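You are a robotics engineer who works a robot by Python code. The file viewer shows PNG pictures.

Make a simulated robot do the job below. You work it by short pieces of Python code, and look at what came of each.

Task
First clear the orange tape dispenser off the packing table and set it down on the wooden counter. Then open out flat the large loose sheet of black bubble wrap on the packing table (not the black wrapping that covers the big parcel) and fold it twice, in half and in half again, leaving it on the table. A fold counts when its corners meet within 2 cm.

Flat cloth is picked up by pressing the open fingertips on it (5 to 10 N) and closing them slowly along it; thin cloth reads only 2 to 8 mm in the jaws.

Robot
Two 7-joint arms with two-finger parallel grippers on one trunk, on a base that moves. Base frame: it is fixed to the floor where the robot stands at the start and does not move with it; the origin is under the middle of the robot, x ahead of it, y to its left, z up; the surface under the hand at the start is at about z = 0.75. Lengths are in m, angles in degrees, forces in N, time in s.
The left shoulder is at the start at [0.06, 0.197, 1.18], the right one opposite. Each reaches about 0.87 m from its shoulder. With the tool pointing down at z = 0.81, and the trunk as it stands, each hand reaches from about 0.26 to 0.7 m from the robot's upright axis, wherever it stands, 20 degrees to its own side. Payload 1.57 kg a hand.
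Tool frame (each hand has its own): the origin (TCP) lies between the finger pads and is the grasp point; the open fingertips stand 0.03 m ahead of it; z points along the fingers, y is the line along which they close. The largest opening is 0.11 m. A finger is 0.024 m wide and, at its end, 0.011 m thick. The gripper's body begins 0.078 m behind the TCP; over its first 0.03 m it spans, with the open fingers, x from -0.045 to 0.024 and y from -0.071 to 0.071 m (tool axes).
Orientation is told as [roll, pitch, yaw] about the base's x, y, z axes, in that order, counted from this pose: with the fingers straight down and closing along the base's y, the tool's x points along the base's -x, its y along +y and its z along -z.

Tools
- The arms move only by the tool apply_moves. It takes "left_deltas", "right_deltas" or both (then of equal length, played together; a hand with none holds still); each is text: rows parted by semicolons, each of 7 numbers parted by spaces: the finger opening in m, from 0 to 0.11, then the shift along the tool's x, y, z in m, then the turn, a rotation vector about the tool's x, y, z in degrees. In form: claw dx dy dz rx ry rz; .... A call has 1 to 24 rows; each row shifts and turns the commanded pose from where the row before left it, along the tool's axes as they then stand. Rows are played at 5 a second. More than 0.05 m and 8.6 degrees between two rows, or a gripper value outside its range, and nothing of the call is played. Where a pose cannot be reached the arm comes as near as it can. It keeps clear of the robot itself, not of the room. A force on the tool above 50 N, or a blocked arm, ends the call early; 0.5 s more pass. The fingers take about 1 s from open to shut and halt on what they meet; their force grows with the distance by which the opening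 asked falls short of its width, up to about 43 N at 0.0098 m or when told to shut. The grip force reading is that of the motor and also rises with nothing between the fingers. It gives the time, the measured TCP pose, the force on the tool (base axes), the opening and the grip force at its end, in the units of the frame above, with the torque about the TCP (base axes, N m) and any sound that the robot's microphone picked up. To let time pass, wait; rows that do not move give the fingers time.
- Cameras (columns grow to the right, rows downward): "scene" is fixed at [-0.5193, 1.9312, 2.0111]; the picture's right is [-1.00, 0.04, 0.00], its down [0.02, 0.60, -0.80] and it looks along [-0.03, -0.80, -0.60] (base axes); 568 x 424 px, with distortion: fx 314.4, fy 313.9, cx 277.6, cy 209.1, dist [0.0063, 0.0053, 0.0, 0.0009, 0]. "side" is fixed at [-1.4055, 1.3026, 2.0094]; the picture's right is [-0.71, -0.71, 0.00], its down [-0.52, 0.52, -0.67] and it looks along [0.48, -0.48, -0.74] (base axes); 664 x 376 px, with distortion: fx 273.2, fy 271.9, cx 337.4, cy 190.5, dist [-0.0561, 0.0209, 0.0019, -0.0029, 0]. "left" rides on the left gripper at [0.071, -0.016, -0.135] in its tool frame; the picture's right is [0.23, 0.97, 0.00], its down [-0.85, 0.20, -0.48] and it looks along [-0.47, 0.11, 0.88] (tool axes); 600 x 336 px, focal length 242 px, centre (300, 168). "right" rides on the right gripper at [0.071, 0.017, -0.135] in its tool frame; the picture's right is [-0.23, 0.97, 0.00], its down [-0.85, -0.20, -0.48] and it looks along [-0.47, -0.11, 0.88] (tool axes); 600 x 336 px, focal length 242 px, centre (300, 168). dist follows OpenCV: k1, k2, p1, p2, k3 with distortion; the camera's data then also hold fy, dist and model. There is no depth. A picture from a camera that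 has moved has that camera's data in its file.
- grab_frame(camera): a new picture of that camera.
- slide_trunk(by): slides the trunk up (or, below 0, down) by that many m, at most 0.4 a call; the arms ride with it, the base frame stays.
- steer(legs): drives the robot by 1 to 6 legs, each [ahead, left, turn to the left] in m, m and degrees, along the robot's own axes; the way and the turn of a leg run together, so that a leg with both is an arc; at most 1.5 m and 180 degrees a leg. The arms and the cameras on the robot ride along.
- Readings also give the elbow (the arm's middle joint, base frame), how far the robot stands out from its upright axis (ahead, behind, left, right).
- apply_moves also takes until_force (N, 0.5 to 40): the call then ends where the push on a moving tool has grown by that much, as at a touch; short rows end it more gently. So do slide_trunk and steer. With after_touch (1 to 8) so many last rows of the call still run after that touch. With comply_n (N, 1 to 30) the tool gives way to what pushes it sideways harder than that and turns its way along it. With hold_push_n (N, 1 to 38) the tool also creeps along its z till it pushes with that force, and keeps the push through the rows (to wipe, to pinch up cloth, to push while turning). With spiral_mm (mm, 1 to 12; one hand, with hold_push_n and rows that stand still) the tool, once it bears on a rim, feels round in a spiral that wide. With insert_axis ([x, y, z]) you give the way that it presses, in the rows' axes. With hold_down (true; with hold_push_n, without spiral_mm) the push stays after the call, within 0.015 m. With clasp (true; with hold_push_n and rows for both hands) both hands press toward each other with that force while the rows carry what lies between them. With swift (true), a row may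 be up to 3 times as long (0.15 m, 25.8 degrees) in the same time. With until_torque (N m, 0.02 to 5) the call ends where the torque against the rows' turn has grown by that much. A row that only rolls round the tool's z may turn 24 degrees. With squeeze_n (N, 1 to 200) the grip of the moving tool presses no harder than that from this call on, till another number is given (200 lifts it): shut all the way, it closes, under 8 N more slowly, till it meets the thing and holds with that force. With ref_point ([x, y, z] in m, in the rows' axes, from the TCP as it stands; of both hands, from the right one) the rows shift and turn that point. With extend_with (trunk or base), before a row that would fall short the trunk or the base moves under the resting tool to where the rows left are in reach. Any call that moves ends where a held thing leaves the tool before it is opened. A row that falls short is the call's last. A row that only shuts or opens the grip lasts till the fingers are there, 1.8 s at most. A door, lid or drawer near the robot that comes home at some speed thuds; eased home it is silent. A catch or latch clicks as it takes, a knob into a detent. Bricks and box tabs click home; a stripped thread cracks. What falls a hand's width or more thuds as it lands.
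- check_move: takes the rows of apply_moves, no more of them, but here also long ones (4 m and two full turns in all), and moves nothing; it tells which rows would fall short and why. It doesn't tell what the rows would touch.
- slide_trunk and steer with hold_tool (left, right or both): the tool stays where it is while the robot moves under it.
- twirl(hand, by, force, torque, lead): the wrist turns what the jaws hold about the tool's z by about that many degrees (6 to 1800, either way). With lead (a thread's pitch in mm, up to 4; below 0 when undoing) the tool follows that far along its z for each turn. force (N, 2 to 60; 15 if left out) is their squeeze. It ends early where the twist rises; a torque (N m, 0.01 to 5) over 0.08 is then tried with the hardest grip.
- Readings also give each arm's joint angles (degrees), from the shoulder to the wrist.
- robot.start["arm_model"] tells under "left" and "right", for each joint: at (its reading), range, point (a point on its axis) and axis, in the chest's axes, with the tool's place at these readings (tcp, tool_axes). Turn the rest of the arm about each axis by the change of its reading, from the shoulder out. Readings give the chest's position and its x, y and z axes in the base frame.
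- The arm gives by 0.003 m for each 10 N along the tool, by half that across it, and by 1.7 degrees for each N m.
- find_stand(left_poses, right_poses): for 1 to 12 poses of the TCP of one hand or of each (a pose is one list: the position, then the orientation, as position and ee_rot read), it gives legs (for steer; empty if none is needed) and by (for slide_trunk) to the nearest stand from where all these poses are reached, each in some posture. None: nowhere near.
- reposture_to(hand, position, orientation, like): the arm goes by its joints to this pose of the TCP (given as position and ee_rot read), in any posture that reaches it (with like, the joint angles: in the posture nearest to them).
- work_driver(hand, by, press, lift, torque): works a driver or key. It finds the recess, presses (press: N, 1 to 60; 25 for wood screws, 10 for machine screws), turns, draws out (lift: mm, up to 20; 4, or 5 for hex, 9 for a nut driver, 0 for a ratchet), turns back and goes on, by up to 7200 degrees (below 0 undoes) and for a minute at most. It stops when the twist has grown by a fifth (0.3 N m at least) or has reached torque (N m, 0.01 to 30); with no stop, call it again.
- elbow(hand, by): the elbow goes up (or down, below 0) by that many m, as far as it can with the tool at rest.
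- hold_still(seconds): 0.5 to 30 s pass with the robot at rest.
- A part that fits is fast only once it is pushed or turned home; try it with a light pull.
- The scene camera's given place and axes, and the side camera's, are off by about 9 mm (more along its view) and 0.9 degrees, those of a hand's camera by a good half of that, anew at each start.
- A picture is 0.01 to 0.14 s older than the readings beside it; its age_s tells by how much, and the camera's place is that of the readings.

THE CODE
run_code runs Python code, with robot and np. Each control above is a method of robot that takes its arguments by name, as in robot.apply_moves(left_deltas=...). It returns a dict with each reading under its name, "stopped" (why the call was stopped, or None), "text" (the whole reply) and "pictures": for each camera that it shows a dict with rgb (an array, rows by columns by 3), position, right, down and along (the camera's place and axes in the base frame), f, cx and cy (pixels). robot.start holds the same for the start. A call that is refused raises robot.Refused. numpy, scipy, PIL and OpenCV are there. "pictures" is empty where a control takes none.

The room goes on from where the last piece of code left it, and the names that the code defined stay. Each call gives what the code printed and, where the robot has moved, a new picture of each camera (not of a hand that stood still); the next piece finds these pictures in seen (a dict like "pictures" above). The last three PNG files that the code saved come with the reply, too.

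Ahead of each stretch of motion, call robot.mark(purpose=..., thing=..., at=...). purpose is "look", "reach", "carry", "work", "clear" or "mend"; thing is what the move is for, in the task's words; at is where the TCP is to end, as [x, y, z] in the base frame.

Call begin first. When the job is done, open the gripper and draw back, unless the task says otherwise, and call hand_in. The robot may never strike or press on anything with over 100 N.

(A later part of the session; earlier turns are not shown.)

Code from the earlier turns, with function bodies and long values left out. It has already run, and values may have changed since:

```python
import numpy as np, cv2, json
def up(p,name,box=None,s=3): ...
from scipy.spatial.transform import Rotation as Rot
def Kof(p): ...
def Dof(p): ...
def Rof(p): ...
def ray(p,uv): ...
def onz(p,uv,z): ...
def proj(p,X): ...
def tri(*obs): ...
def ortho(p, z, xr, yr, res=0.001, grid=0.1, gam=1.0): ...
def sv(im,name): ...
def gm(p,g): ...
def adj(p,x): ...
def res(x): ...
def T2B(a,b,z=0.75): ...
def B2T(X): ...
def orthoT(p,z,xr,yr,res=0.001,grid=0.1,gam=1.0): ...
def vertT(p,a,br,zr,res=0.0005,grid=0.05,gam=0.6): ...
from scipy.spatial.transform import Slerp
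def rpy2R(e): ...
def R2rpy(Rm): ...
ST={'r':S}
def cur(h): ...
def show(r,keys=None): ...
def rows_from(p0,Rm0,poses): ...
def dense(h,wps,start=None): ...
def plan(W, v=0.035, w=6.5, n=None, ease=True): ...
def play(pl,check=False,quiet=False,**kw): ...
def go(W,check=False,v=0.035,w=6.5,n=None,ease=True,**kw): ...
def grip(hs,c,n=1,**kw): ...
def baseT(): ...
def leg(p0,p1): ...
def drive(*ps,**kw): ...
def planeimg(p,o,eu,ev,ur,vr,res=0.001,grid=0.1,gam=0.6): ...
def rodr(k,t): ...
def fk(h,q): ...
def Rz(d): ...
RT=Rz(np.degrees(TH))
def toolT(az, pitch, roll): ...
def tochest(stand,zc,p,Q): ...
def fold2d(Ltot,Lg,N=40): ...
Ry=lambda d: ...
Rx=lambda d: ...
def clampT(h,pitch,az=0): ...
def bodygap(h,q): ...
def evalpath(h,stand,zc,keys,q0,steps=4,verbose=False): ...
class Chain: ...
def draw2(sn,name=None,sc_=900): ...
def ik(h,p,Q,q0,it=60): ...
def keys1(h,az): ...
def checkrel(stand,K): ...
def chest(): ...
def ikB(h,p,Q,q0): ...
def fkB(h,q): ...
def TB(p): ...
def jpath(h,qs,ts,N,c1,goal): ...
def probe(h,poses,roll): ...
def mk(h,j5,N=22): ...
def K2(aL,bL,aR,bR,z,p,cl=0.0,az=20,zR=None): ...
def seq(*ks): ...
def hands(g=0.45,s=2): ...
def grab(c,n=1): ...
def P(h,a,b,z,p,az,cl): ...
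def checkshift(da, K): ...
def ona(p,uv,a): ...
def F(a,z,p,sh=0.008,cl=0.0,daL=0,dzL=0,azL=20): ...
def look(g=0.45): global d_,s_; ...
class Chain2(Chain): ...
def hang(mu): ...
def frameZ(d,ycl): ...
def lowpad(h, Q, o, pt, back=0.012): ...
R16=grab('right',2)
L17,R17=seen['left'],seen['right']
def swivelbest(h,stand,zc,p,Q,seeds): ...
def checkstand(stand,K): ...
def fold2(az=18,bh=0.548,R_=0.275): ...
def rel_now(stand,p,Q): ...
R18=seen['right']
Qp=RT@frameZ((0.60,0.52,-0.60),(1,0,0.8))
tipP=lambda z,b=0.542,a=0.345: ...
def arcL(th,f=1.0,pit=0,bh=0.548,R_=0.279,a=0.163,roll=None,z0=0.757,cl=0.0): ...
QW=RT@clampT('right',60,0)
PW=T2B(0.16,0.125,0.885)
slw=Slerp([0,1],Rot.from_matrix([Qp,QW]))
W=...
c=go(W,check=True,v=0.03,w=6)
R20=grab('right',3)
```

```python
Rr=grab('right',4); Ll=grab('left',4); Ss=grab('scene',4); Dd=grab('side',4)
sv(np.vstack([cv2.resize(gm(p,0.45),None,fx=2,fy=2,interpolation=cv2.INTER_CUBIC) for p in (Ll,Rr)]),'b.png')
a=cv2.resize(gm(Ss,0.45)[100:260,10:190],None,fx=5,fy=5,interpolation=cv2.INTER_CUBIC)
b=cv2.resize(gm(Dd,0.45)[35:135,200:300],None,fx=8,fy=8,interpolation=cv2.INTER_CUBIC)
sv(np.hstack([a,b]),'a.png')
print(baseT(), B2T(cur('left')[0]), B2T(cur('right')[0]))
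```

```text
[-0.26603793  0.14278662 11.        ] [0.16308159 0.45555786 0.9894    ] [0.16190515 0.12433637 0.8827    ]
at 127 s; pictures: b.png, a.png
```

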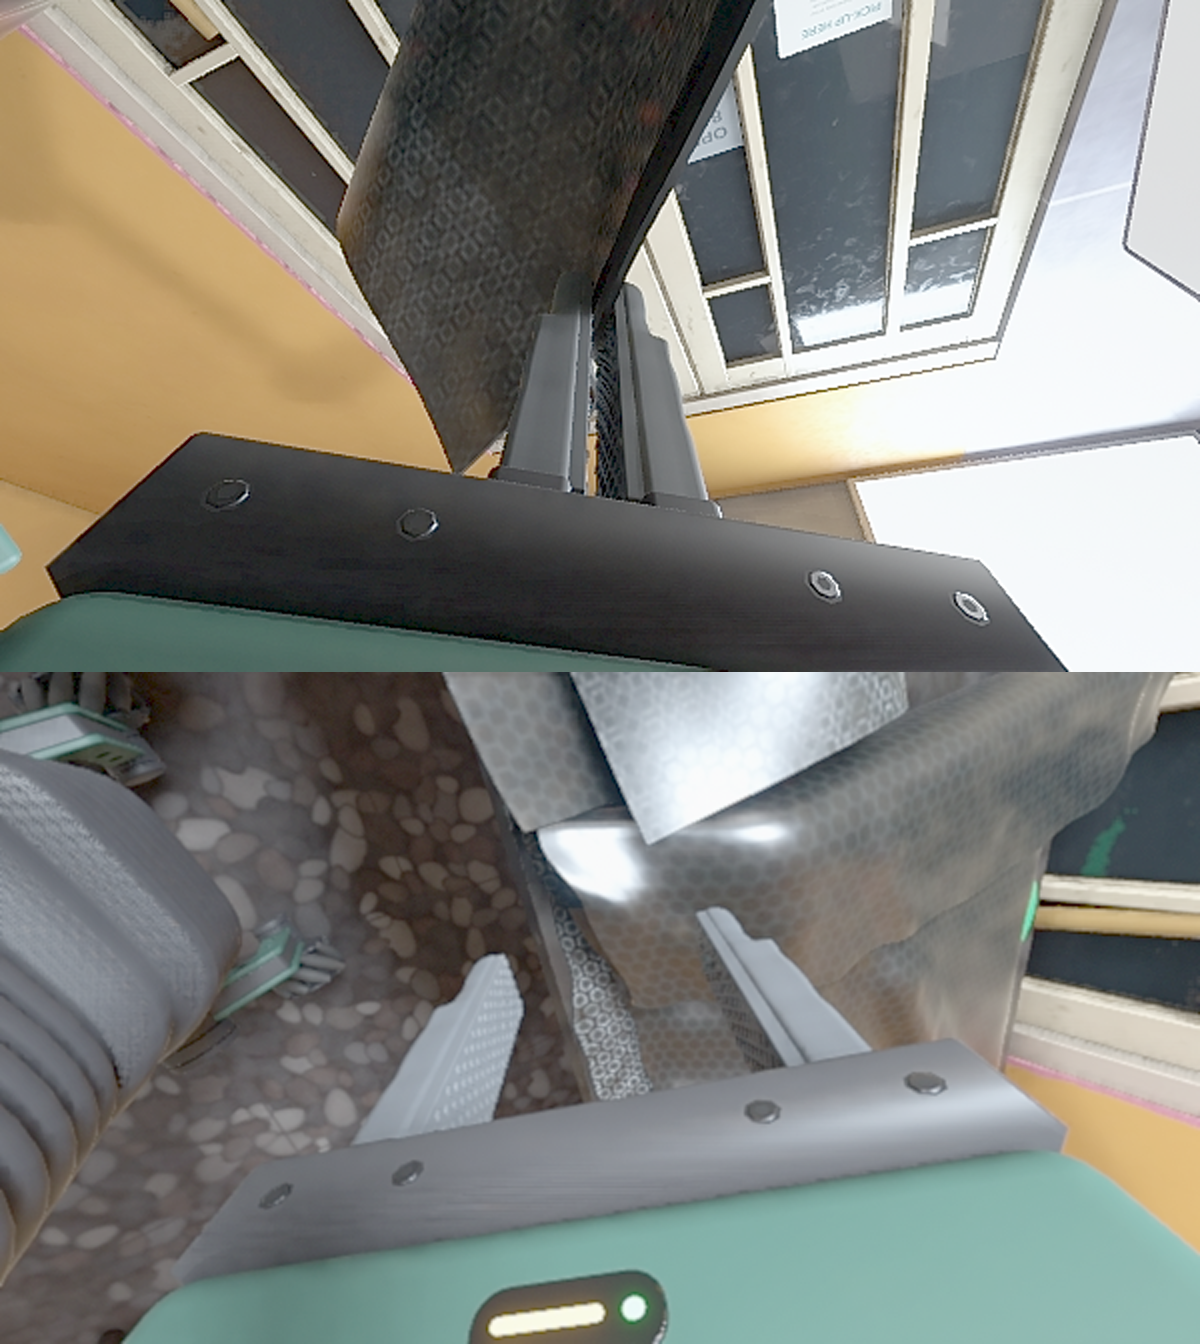

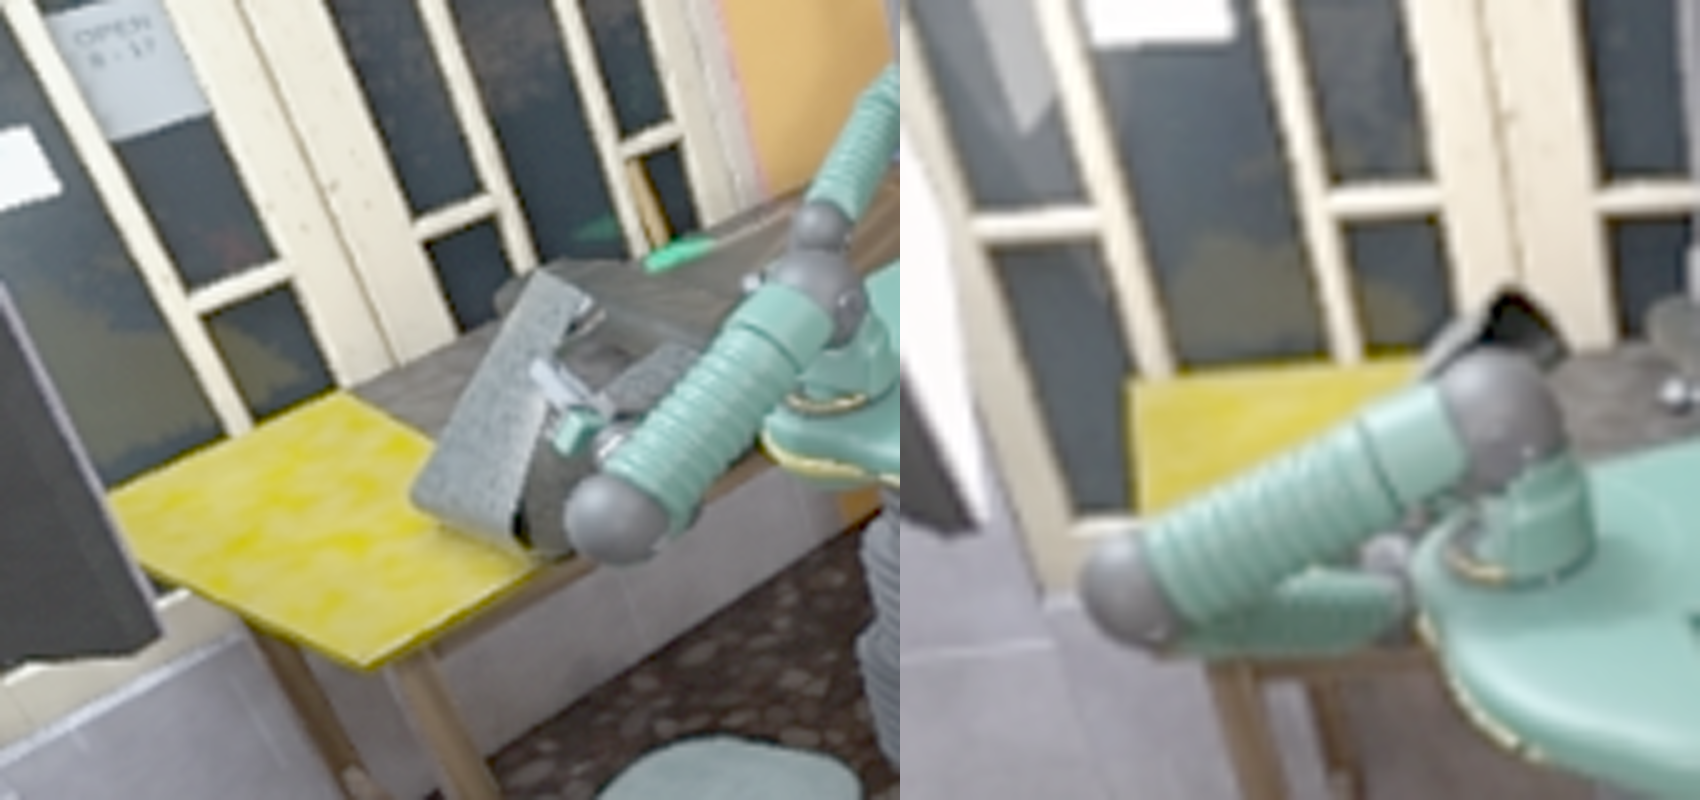

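```python
ims=[]
for nm in ['R17','R18','R19','R20']:
    p=globals()[nm]; print(nm,np.round(B2T(p['position']),3),np.round(B2T(p['along']),2))
    ims.append(cv2.resize(gm(p,0.5),None,fx=1.5,fy=1.5,interpolation=cv2.INTER_CUBIC))
sv(np.vstack([np.hstack(ims[:2]),np.hstack(ims[2:])]),'b.png')
up(gm(Rr,0.5),'c.png',(180,0,480,150),5)
for z in (0.76,0.78,0.8,0.82,0.84,0.86,0.88):
    print(z,np.round(B2T(onz(Rr,(324.5,86.5),z)),3),np.round(B2T(onz(Rr,(285,0),z)),3),np.round(B2T(onz(Rr,(262.5,80.5),z)),3),np.round(B2T(onz(Rr,(222,0),z)),3))
up(gm(Ss,0.5),'a.png',(70,130,170,220),10)
```

```text
R17 [0.104 0.295 0.967] [ 0.4  -0.62 -0.68]
R18 [0.156 0.324 0.966] [ 0.45 -0.59 -0.67]
R19 [0.234 0.517 0.97 ] [ 0.6   0.06 -0.79]
R20 [0.107 0.194 1.009] [ 0.35 -0.46 -0.82]
0.76 [0.27  0.137 0.76 ] [0.242 0.228 0.76 ] [0.197 0.164 0.76 ] [0.182 0.236 0.76 ]
0.78 [0.257 0.142 0.78 ] [0.231 0.225 0.78 ] [0.19  0.167 0.78 ] [0.176 0.233 0.78 ]
0.8 [0.244 0.146 0.8  ] [0.22  0.222 0.8  ] [0.183 0.169 0.8  ] [0.17  0.229 0.8  ]
0.82 [0.231 0.151 0.82 ] [0.21 0.22 0.82] [0.175 0.171 0.82 ] [0.164 0.226 0.82 ]
0.84 [0.218 0.155 0.84 ] [0.199 0.217 0.84 ] [0.168 0.174 0.84 ] [0.158 0.223 0.84 ]
0.86 [0.205 0.16  0.86 ] [0.188 0.214 0.86 ] [0.161 0.176 0.86 ] [0.152 0.219 0.86 ]
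0.88 [0.192 0.164 0.88 ] [0.177 0.211 0.88 ] [0.154 0.178 0.88 ] [0.146 0.216 0.88 ]
at 127 s; pictures: b.png, c.png, a.png
```

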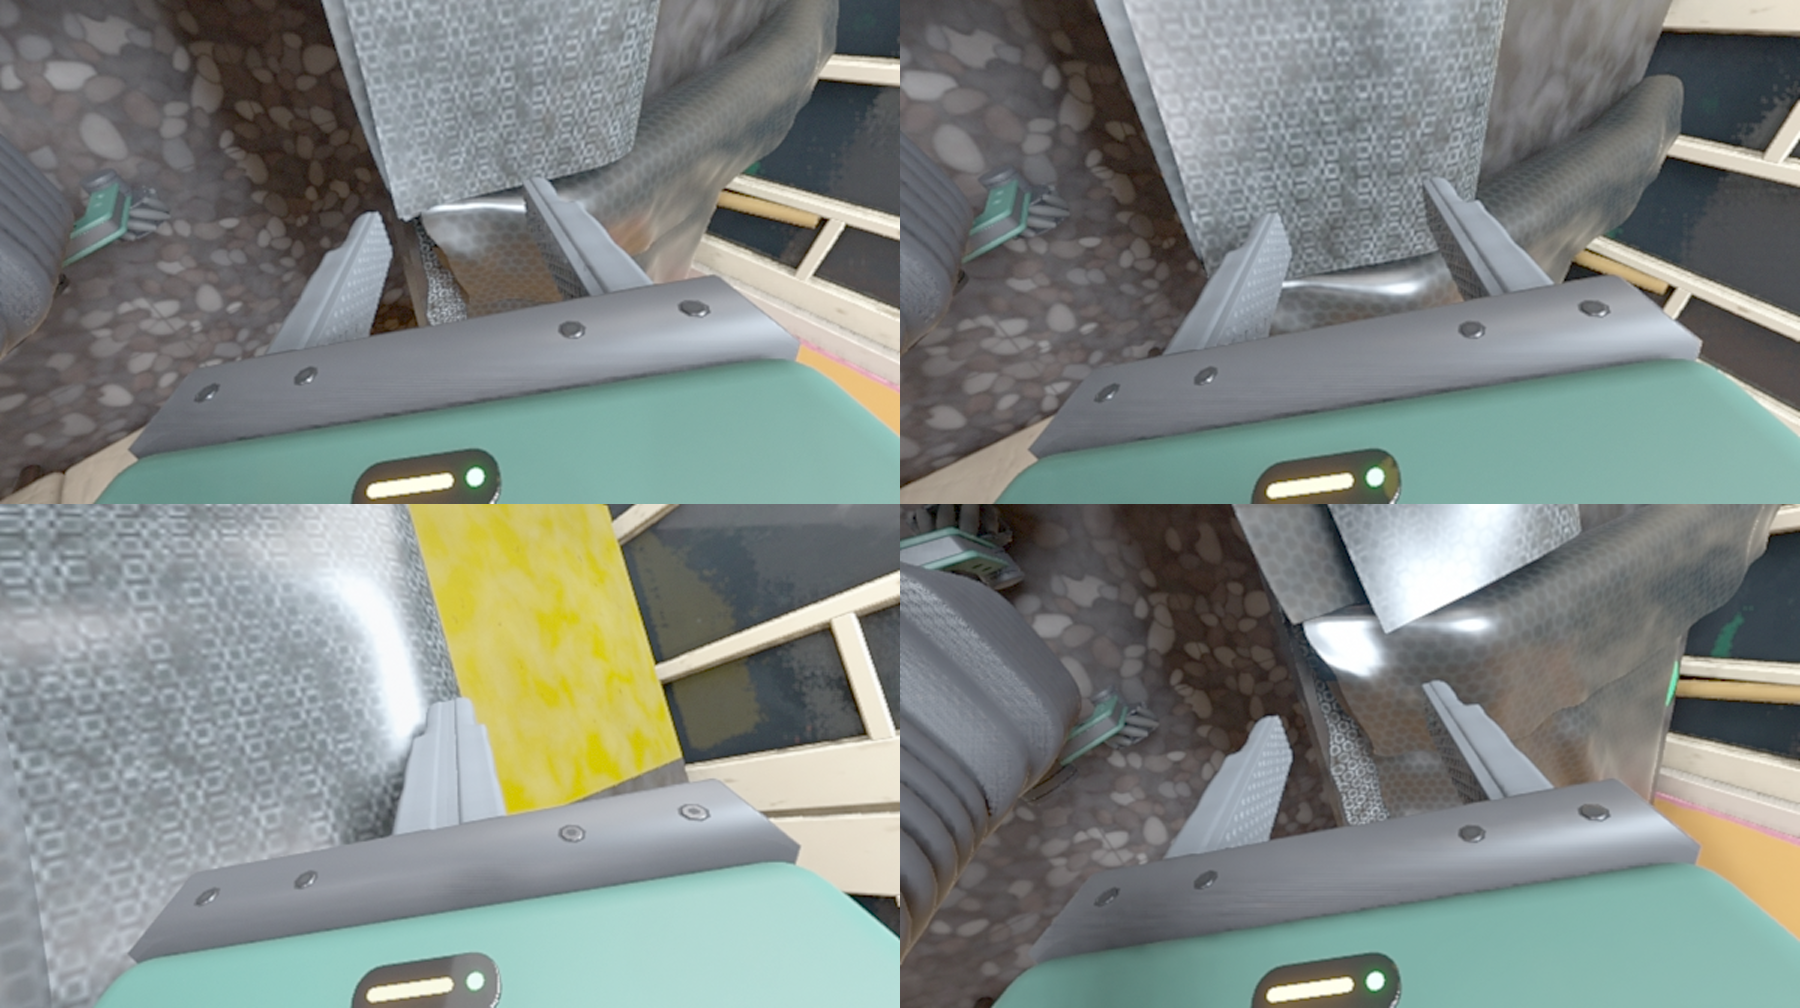

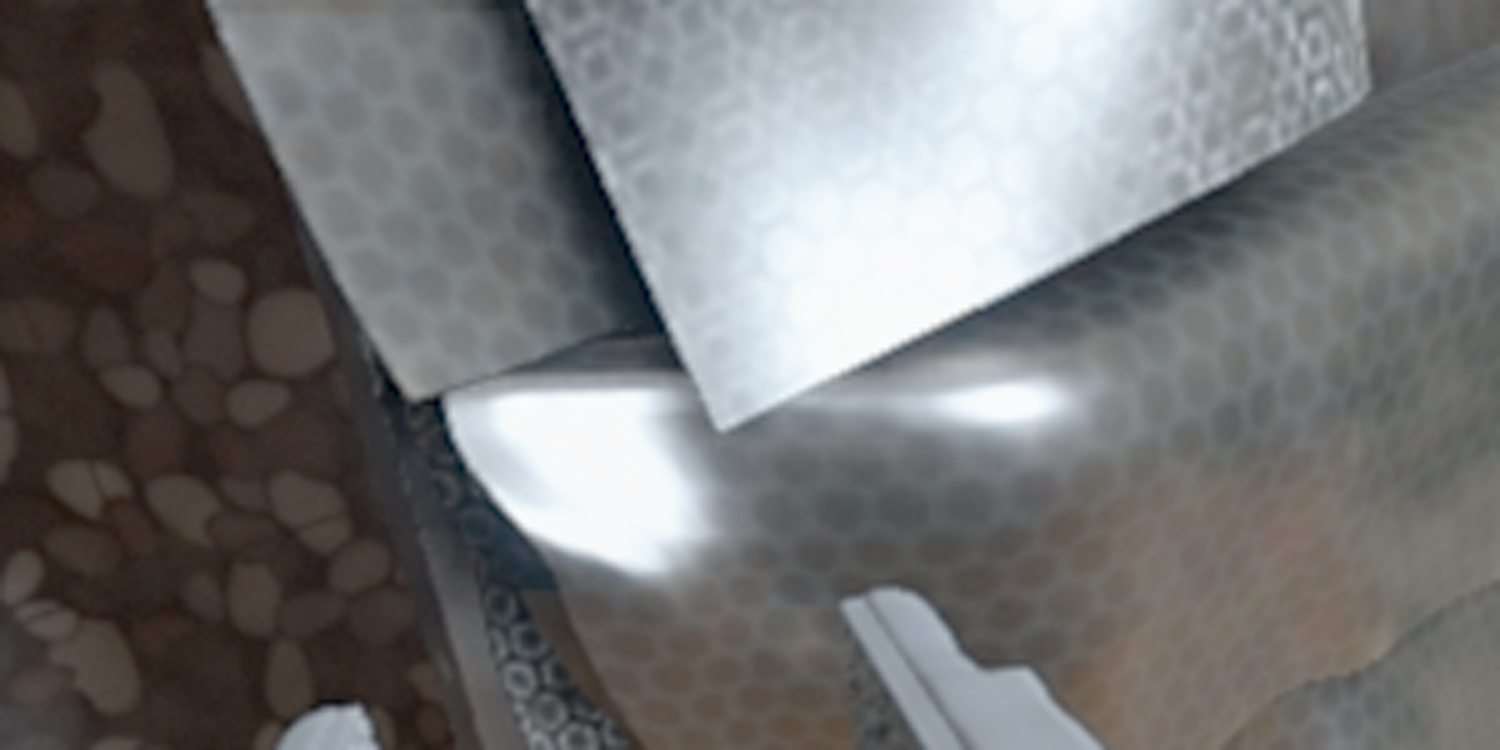

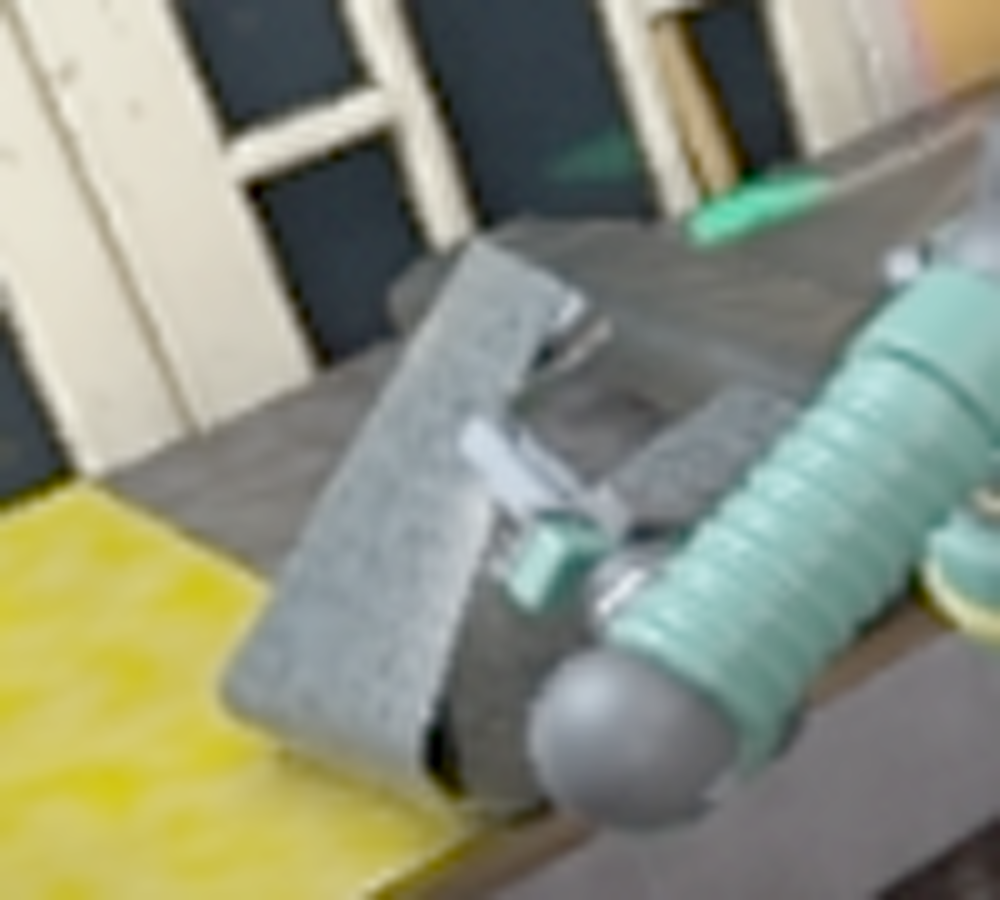

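```python
def rect(p,C,u,v,n=160,res=0.0005):
    # sample plane centred at C (T coords) with axes u,v (T)
    ii=(np.arange(n)-n/2)*res
    U,V=np.meshgrid(ii,ii,indexing='ij')
    X=C[None]+U.reshape(-1,1)*u+V.reshape(-1,1)*v
    XB=T2B(X[:,0],X[:,1],X[:,2]).T
    uv=(proj(p,XB)-0.5).astype(np.float32)
    g=cv2.cvtColor(p['rgb'],cv2.COLOR_RGB2GRAY).astype(np.float32)
    return cv2.remap(g,uv[:,0].reshape(n,n),uv[:,1].reshape(n,n),cv2.INTER_CUBIC,borderValue=np.nan)
def peaks(im,res=0.0005,k=3):
    im=np.log(np.nan_to_num(im,nan=np.nanmean(im)).clip(1)+5)
    im=im-cv2.GaussianBlur(im,(0,0),8); n=len(im); w=np.hanning(n); im=im*np.outer(w,w)
    N=1024;F=np.abs(np.fft.fftshift(np.fft.fft2(im,(N,N)))); f=np.fft.fftshift(np.fft.fftfreq(N,res))
    FU,FV=np.meshgrid(f,f,indexing='ij'); r=np.hypot(FU,FV); F[(r<50)|(r>190)|(FU<-10)]=0
    out=[]
    for _ in range(k+1):
        i,j=np.unravel_index(F.argmax(),F.shape); out.append((round(FU[i,j],1),round(FV[i,j],1),round(r[i,j],1),round(F[i,j],1)))
        F[np.hypot(FU-FU[i,j],FV-FV[i,j])<35]=0;F[np.hypot(FU+FU[i,j],FV+FV[i,j])<35]=0
    return out
ea,eb,ez=np.eye(3)
print('R17 top',peaks(rect(R17,np.array([0.25,0.27,0.775]),ea,eb)))
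print('R18 top',peaks(rect(R18,np.array([0.24,0.29,0.772]),ea,eb)))
C=B2T(onz(Rr,(255,30),0.76)); print(C,'low',peaks(rect(Rr,C,ea,eb,n=90)))
for uv in [(320,25),(335,55),(360,30),(390,25),(420,15)]:
    C=B2T(onz(Rr,uv,0.82)); print(uv,np.round(C,3),peaks(rect(Rr,C,ea,eb,n=80)))
im=orthoT(Rr,0.82,(0.15,0.36),(0.12,0.26),0.0002,0.05,0.7); sv(im,'a.png')
g=cv2.cvtColor(Rr['rgb'],cv2.COLOR_RGB2GRAY).astype(np.float32); h=np.log(g+5); h=h-cv2.GaussianBlur(h,(0,0),4); h=h/np.sqrt(cv2.GaussianBlur(h*h,(0,0),6)+1e-5)
up(np.clip(128+50*h,0,255).astype(np.uint8),'c.png',(200,0,470,110),6)
```

```text
R17 top [(np.float64(127.0), np.float64(87.9), np.float64(154.4), np.float64(144.5)), (np.float64(-9.8), np.float64(-173.8), np.float64(174.1), np.float64(137.7)), (np.float64(117.2), np.float64(-84.0), np.float64(144.2), np.float64(137.5)), (np.float64(152.3), np.float64(-84.0), np.float64(174.0), np.float64(68.9))]
R18 top [(np.float64(144.5), np.float64(85.9), np.float64(168.2), np.float64(189.1)), (np.float64(132.8), np.float64(-85.9), np.float64(158.2), np.float64(181.9)), (np.float64(11.7), np.float64(173.8), np.float64(174.2), np.float64(172.7)), (np.float64(58.6), np.float64(177.7), np.float64(187.1), np.float64(80.9))]
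[0.20379324 0.20906396 0.76      ] low [(np.float64(109.4), np.float64(19.5), np.float64(111.1), np.float64(64.2)), (np.float64(58.6), np.float64(-82.0), np.float64(100.8), np.float64(45.9)), (np.float64(50.8), np.float64(105.5), np.float64(117.1), np.float64(41.7)), (np.float64(48.8), np.float64(11.7), np.float64(50.2), np.float64(36.2))]
(320, 25) [0.236 0.199 0.82 ] [(np.float64(33.2), np.float64(123.0), np.float64(127.4), np.float64(21.9)), (np.float64(85.9), np.float64(-89.8), np.float64(124.3), np.float64(17.8)), (np.float64(103.5), np.float64(31.2), np.float64(108.1), np.float64(17.5)), (np.float64(169.9), np.float64(-62.5), np.float64(181.1), np.float64(14.1))]
(335, 55) [0.247 0.173 0.82 ] [(np.float64(85.9), np.float64(-89.8), np.float64(124.3), np.float64(7.5)), (np.float64(62.5), np.float64(113.3), np.float64(129.4), np.float64(7.1)), (np.float64(125.0), np.float64(142.6), np.float64(189.6), np.float64(6.8)), (np.float64(154.3), np.float64(-58.6), np.float64(165.0), np.float64(6.4))]
(360, 30) [0.278 0.187 0.82 ] [(np.float64(150.4), np.float64(-43.0), np.float64(156.4), np.float64(7.7)), (np.float64(119.1), np.float64(144.5), np.float64(187.3), np.float64(7.5)), (np.float64(29.3), np.float64(-187.5), np.float64(189.8), np.float64(6.0)), (np.float64(43.0), np.float64(-41.0), np.float64(59.4), np.float64(6.0))]
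(390, 25) [0.315 0.185 0.82 ] [(np.float64(21.5), np.float64(107.4), np.float64(109.5), np.float64(7.8)), (np.float64(60.5), np.float64(37.1), np.float64(71.0), np.float64(7.4)), (np.float64(105.5), np.float64(130.9), np.float64(168.1), np.float64(7.1)), (np.float64(23.4), np.float64(-177.7), np.float64(179.3), np.float64(6.9))]
(420, 15) [0.357 0.186 0.82 ] [(np.float64(128.9), np.float64(-43.0), np.float64(135.9), np.float64(37.3)), (np.float64(105.5), np.float64(128.9), np.float64(166.6), np.float64(34.9)), (np.float64(44.9), np.float64(-68.4), np.float64(81.8), np.float64(32.7)), (np.float64(74.2), np.float64(31.2), np.float64(80.5), np.float64(26.6))]
at 127 s; pictures: a.png, c.png
```

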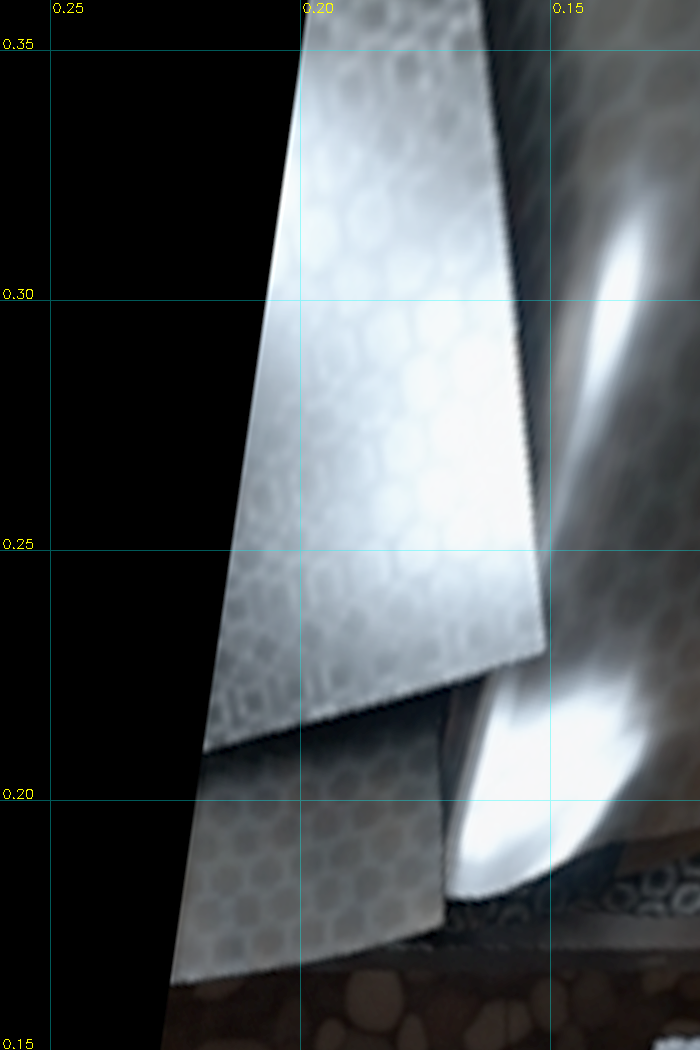

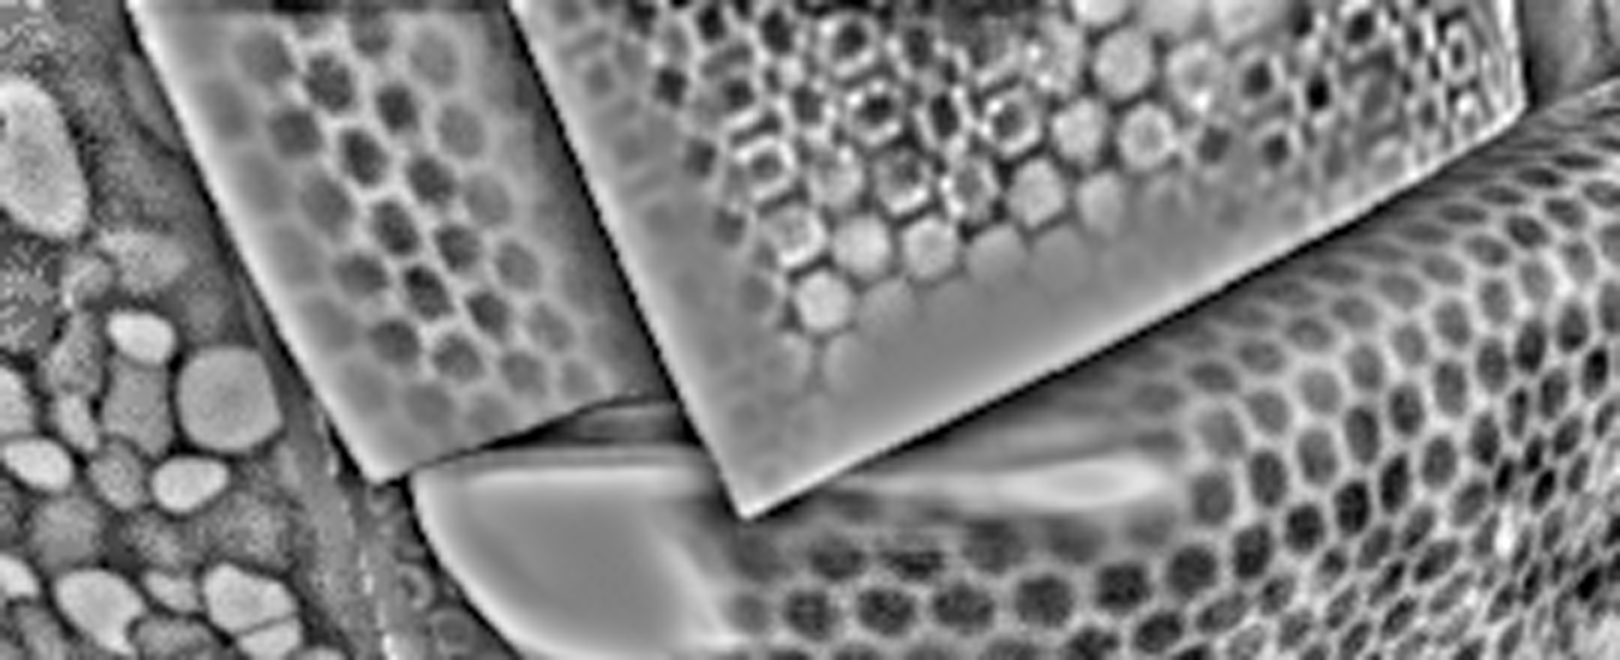

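```python
from scipy.optimize import least_squares
top={(0,0):(822,303),(1,0):(790,238),(2,0):(762,170),(3,0):(735,95),(4,0):(710,22),(0,1):(862,243),(1,1):(833,177),(2,1):(805,105),(3,1):(778,30),(0,2):(902,180),(1,2):(875,110),(2,2):(848,40),(-1,2):(930,246),(-1,3):(968,186),(0,3):(942,116),(1,3):(917,45),(-1,4):(1010,122),(-2,4):(1037,192),(-2,3):(996,252),(-2,5):(1078,130),(-3,5):(1102,198),(-3,6):(1146,136),(-2,6):(1123,62),(-3,7):(1192,72),(-4,7):(1210,145),(-1,0):(850,367),(0,-1):(785,362),(1,-1):(755,295),(2,-1):(728,227),(3,-1):(698,157),(4,-1):(668,82)}
low={(0,0):(395,340),(1,0):(360,273),(2,0):(327,203),(3,0):(295,130),(4,0):(263,57),(-1,0):(430,403),(0,1):(425,293),(1,1):(392,225),(2,1):(362,155),(3,1):(328,82),(-1,1):(457,358),(-1,2):(490,312),(0,2):(458,247),(1,2):(428,178),(2,2):(397,105),(3,2):(370,35),(-2,2):(520,372),(-1,3):(518,263),(-2,3):(548,325),(0,3):(488,200),(1,3):(463,128),(2,3):(437,58)}
def fitlat(p,pts,pitch,z0,off=(200,0),s=6,quad=False):
    ij=np.array(list(pts.keys()),float); uv=np.array(list(pts.values()),float)/s+np.array(off)
    L=np.c_[pitch*ij[:,1]*np.sqrt(3)/2, pitch*(ij[:,0]+0.5*ij[:,1]), 0*ij[:,0]]
    C0=B2T(onz(p,uv[0],z0))
    def pts3(x,L):
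        L=L.copy()
        if quad: L[:,2]=x[6]*L[:,0]**2+x[7]*L[:,1]**2
        return x[:3]+L@Rot.from_rotvec(x[3:6]).as_matrix().T
    def res(x):
        X=pts3(x,L); return (proj(p,T2B(X[:,0],X[:,1],X[:,2]).T)-uv).ravel()
    r=least_squares(res,np.r_[C0,0,0,0,0,0][:8 if quad else 6]); x=r.x; R=Rot.from_rotvec(x[3:6]).as_matrix()
    print('C',np.round(x[:3],4),'u',np.round(R[:,0],2),'v',np.round(R[:,1],2),'rms',np.sqrt(np.mean(r.fun**2)).round(2),np.round(x[6:],2))
    def hit(q):
        o,d=ray(p,q);o=B2T(o);d=B2T(d); t=((x[:3]-o)@R[:,2])/(d@R[:,2]); return o+t*d
    return hit
for pitch in (0.0115,0.011):
    h=fitlat(Rr,top,pitch,0.8); print(' top corner',np.round(h((324.5,86.5)),3),'edge',np.round(h((285,0)),3),'side',np.round(h((400,48)),3))
    h=fitlat(Rr,low,pitch,0.77); print(' low corner',np.round(h((262.5,80.5)),3),'edge',np.round(h((222,0)),3))
```

```text
C [0.2727 0.1738 0.7892] u [0.92 0.2  0.35] v [-0.1   0.95 -0.29] rms 0.32 []
 top corner [0.252 0.144 0.788] edge [0.241 0.228 0.762] side [0.33  0.161 0.817]
C [0.2062 0.1846 0.7621] u [ 0.99  0.03 -0.14] v [-0.07  0.95 -0.31] rms 0.39 []
 low corner [0.193 0.165 0.77 ] edge [0.186 0.239 0.746]
C [0.2655 0.1746 0.7988] u [0.92 0.2  0.35] v [-0.1   0.95 -0.29] rms 0.32 []
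 top corner [0.245 0.146 0.797] edge [0.235 0.226 0.773] side [0.321 0.163 0.826]
C [0.2019 0.185  0.7729] u [ 0.99  0.03 -0.14] v [-0.07  0.95 -0.31] rms 0.39 []
 low corner [0.189 0.167 0.781] edge [0.182 0.237 0.758]
at 127 s; pictures: none, as the robot has not moved
```

```python
qR=np.array(ST['r']['right_joint angles']); qL=np.array(ST['r']['left_joint angles'])
def tipP(h,tip,pitch,az,o=0.0,roll=0):
    Q=RT@Rz(az)@clampT(h,pitch,0)@Rz(roll)
    sgn=-np.sign(Q[2,1])
    return (T2B(*tip)-Q@np.array([0,sgn*(o/2+0.011),0.03]),Q,o)
for pitch in (20,30,40,50):
    for az in (0,20,35):
        p,Q,o=tipP('right',(0.21,0.205,0.765),pitch,az)
        print(pitch,az,np.round(B2T(p),3),ikB('right',p,Q,qR))
for pit in (10,28,45,56):
    p,Q,o=arcL(173,1,pit); print('L',pit,np.round(B2T(p),3),ikB('left',p,Q,qL))
```

```text
20 0 [0.186 0.205 0.786] (array([  20.96949394,  123.9294785 ,   51.18349539,  109.15448301,
        -17.40378504, -109.52474918,   28.51920164]), np.float64(7.367440176772042e-06))
20 20 [0.187 0.197 0.786] (array([ 44.10216468, 122.46585034,  40.65519208, 118.45612099,
       -35.59267474, -83.98378231,  16.88600692]), np.float64(1.7750781168489227e-05))
20 35 [0.19  0.191 0.786] (array([ 60.83117644, 119.99501536,  37.86025484, 120.2297618 ,
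       -44.08307518, -56.97590102,  11.18888672]), np.float64(0.00017204878264333719))
30 0 [0.19  0.205 0.79 ] (array([  23.42079453,  119.56078249,   55.24829429,  114.71239651,
         -5.38846346, -105.29610758,   26.79450809]), np.float64(9.992858278313286e-05))
30 20 [0.191 0.198 0.79 ] (array([ 45.52615879, 120.27293592,  47.17072433, 123.39411041,
       -20.62280204, -81.14747914,   9.13961571]), np.float64(0.00011216332784735197))
30 35 [0.193 0.193 0.79 ] (array([ 59.69739455, 117.9471821 ,  44.82253358, 125.02907077,
       -23.20941146, -57.08820993,  -2.1588803 ]), np.float64(2.1996467834542926e-05))
40 0 [0.194 0.205 0.793] (array([ 24.63078379, 113.84465404,  59.49357657, 117.59761153,
         9.14321378, -99.79074563,  26.2528959 ]), np.float64(3.099405545823177e-05))
40 20 [0.195 0.2   0.793] (array([ 43.08971026, 115.71493211,  54.35263501, 125.28841167,
        -2.74326148, -80.11346655,   5.16082635]), np.float64(1.4179955516280207e-05))
40 35 [0.197 0.196 0.793] (array([ 54.46626519, 113.80892356,  52.48700231, 126.75615482,
        -2.62338482, -60.43949928,  -9.67783924]), np.float64(6.0996412952019575e-05))
50 0 [0.199 0.205 0.795] (array([ 25.21555805, 107.1676918 ,  63.09480021, 117.68054755,
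        24.73259082, -92.19418719,  25.39413772]), np.float64(9.780487247078067e-06))
50 20 [0.2   0.201 0.795] (array([ 38.63025396, 108.29345282,  60.20031659, 124.03305273,
        16.51881285, -77.33686746,   4.38040629]), np.float64(0.00010734771020348271))
50 35 [0.201 0.199 0.795] (array([ 46.91652402, 106.63214996,  58.76377034, 125.21898074,
        17.16848585, -62.21031645, -11.76473325]), np.float64(5.7590859828089474e-05))
L 10 [0.163 0.271 0.791] (array([  91.65175308,  134.611156  ,   31.24869456,  111.66840857,
        -86.98656933,  -30.52084238, -152.311035  ]), np.float64(3.00579642576968e-05))
L 28 [0.163 0.271 0.791] (array([  64.06089012,  114.39621744,   37.4885594 ,  123.61180114,
        -41.81026039,  -47.95347911, -162.6068647 ]), np.float64(0.0001233473064856344))
L 45 [0.163 0.271 0.791] (array([  42.66486088,   91.81033434,   38.86433504,  128.37764908,
        -15.30247486,  -50.84709591, -146.06787479]), np.float64(6.684931991281641e-06))
L 56 [0.163 0.271 0.791] (array([  33.51380166,   79.77451247,   38.05633677,  127.58627818,
         -1.75353868,  -41.22515519, -137.11619838]), np.float64(6.017840624145057e-05))
at 127 s; pictures: none, as the robot has not moved
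```

```python
def chk(K):
    rows={h:rows_from(*cur(h),k) for h,k in K.items()}
    return robot.check_move(**{h+'_deltas':'; '.join(x) for h,x in rows.items()})['text']
for pitch in (20,30,40):
    for az in (20,35,45):
        K=[tipP('right',(0.22,0.2,0.83),pitch+10,az*0.6),tipP('right',(0.27,0.205,0.775),pitch,az),tipP('right',(0.21,0.215,0.765),pitch,az)]
        print(pitch,az,chk({'right':K})[:330].replace('\n',' | '))
```

```text
20 20 every row is in reach
20 35 every row is in reach
20 45 every row is in reach
30 20 every row is in reach
30 35 every row is in reach
30 45 every row is in reach
40 20 every row is in reach
40 35 every row is in reach
40 45 every row is in reach
at 127 s; pictures: scene, side
```

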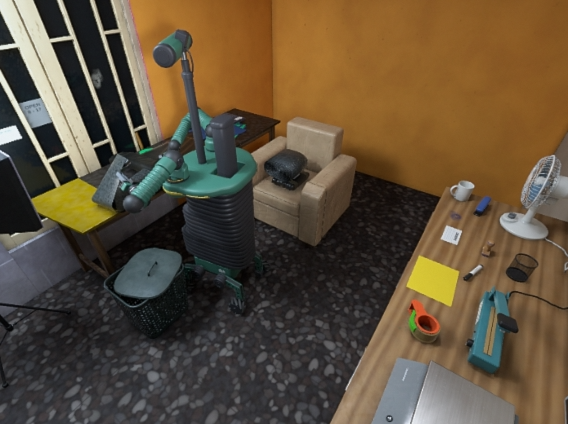

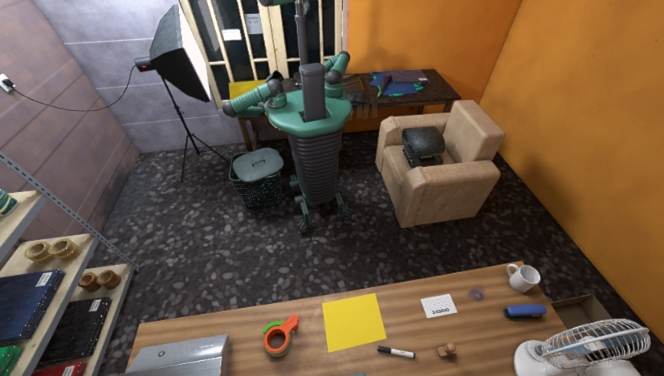

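```python
def hp(p,s1=0.6,s2=5):
    g=np.log(cv2.cvtColor(p['rgb'],cv2.COLOR_RGB2GRAY).astype(np.float32)+8)
    return cv2.GaussianBlur(g,(0,0),s1)-cv2.GaussianBlur(g,(0,0),s2)
def sweep(ps,ar,br,zs,res=0.001,win=8):
    A=np.arange(ar[1],ar[0],-res);B=np.arange(br[1],br[0],-res);AA,BB=np.meshgrid(A,B,indexing='ij')
    H=[hp(p) for p in ps]; sc=[]
    for z in zs:
        X=T2B(AA.ravel(),BB.ravel(),np.full(AA.size,z)).T; W=[]
        for p,h in zip(ps,H):
            uv=(proj(p,X)-0.5).astype(np.float32)
            w=cv2.remap(h,uv[:,0].reshape(AA.shape),uv[:,1].reshape(AA.shape),cv2.INTER_LINEAR)
            W.append(w/np.sqrt(cv2.GaussianBlur(w*w,(0,0),win)+1e-6))
        sc.append(cv2.GaussianBlur(W[0]*W[1],(0,0),win))
    return A,B,np.array(sc)
for nm in ['R15','R16','R17','R18']:
    p=globals()[nm]; print(nm,np.round(B2T(p['position']),3),np.round(B2T(p['along']),2))
zs=np.arange(0.75,0.87,0.002)
out=[]
for z in (0.78,0.80,0.82):
    out.append(np.vstack([orthoT(p,z,(0.16,0.40),(0.0,0.22),0.0005,0.05,0.5) for p in (Rr,R17,R16)]))
sv(np.hstack(out),'a.png')
```

```text
R15 [0.086 0.283 0.946] [ 0.4  -0.62 -0.67]
R16 [0.139 0.309 0.915] [ 0.4  -0.62 -0.68]
R17 [0.104 0.295 0.967] [ 0.4  -0.62 -0.68]
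R18 [0.156 0.324 0.966] [ 0.45 -0.59 -0.67]
at 127 s; pictures: a.png
```

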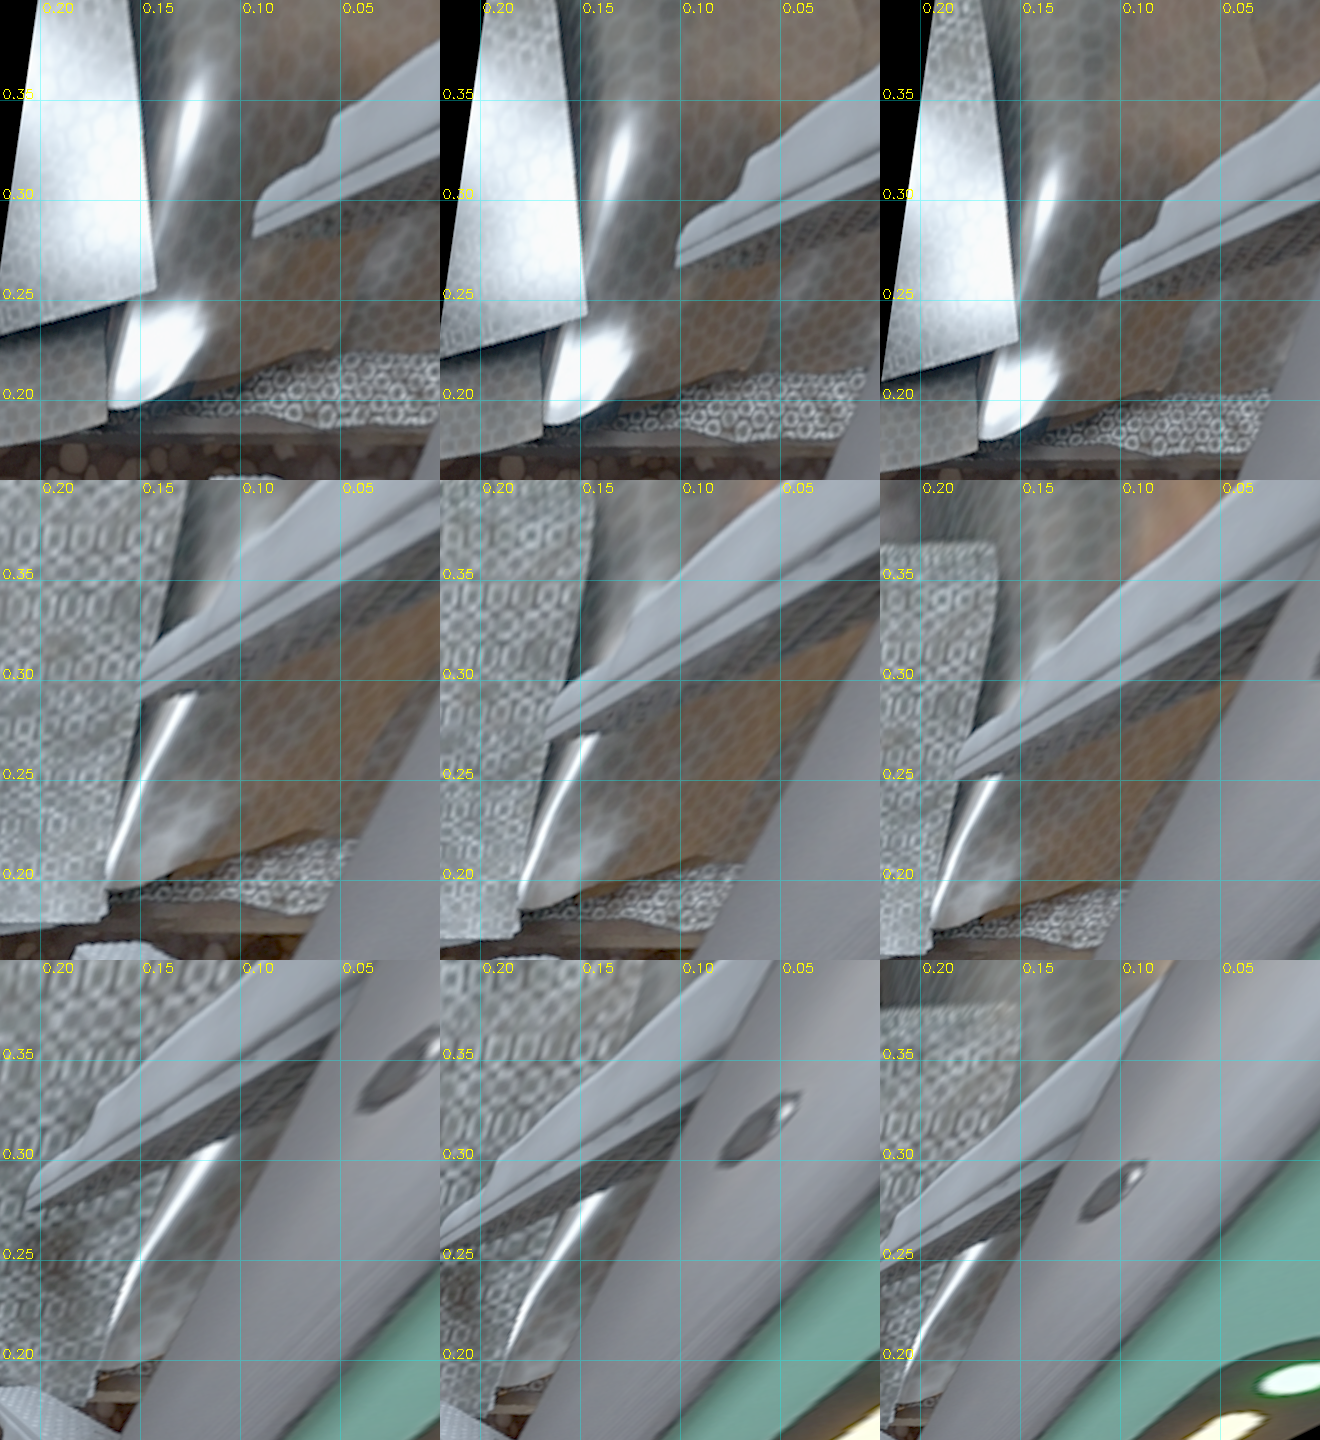

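```python
SH='large loose sheet of black bubble wrap'
def pinP(tip,pitch=38,az=18,roll=180,o=0.0):
    Q=RT@toolT(az,pitch,roll)
    return (T2B(*tip)-Q@np.array([-0.012,0,0.03]),Q,o)
K=[pinP((0.245,0.185,0.835),46,12,150,0.02),pinP((0.267,0.209,0.803))]
print([np.round(B2T(k[0]),3) for k in K], np.round(RT.T@K[1][1],2))
print(chk({'right':K+[pinP((0.267,0.209,0.757)),pinP((0.21,0.221,0.757))]}))
r=go({'right':K},check=True)
if 'every' in r['text']:
    robot.mark(purpose='mend',thing=SH,at=[float(x) for x in K[-1][0]])
    go({'right':K},w=7.5)
    R21=grab('right',3); up(gm(R21,0.5),'b.png',None,2.5)
```

```text
[array([0.231, 0.188, 0.864]), array([0.252, 0.204, 0.831])] [[ 0.59  0.31  0.75]
 [ 0.19 -0.95  0.24]
 [ 0.79  0.   -0.62]]
every row is in reach
15 every row is in reach
t 129.8 stopped: None base [-0.1294, 0.2728, -25.4] chest z 1.1798
  left T [0.1629 0.4556 0.9895] rpy [118.3, -51.4, -156.4] F [-0.6, 0.0, -0.1] open 0.0057 gf 26.4 q [89.7, 103.1, 40.4, 126.1, -92.7, -56.8, -73.2]
  right T [0.252  0.2035 0.8307] rpy [-0.1, 51.9, 161.7] F [-0.9, 0.7, -0.4] open 0.0 gf 30.3 q [45.8, 118.0, 65.2, 122.7, 1.6, -77.8, 84.8]
   right joints allow a turn about the tool's z of: [20.0, -250.0]
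at 130 s; pictures: scene, right, side, b.png
```

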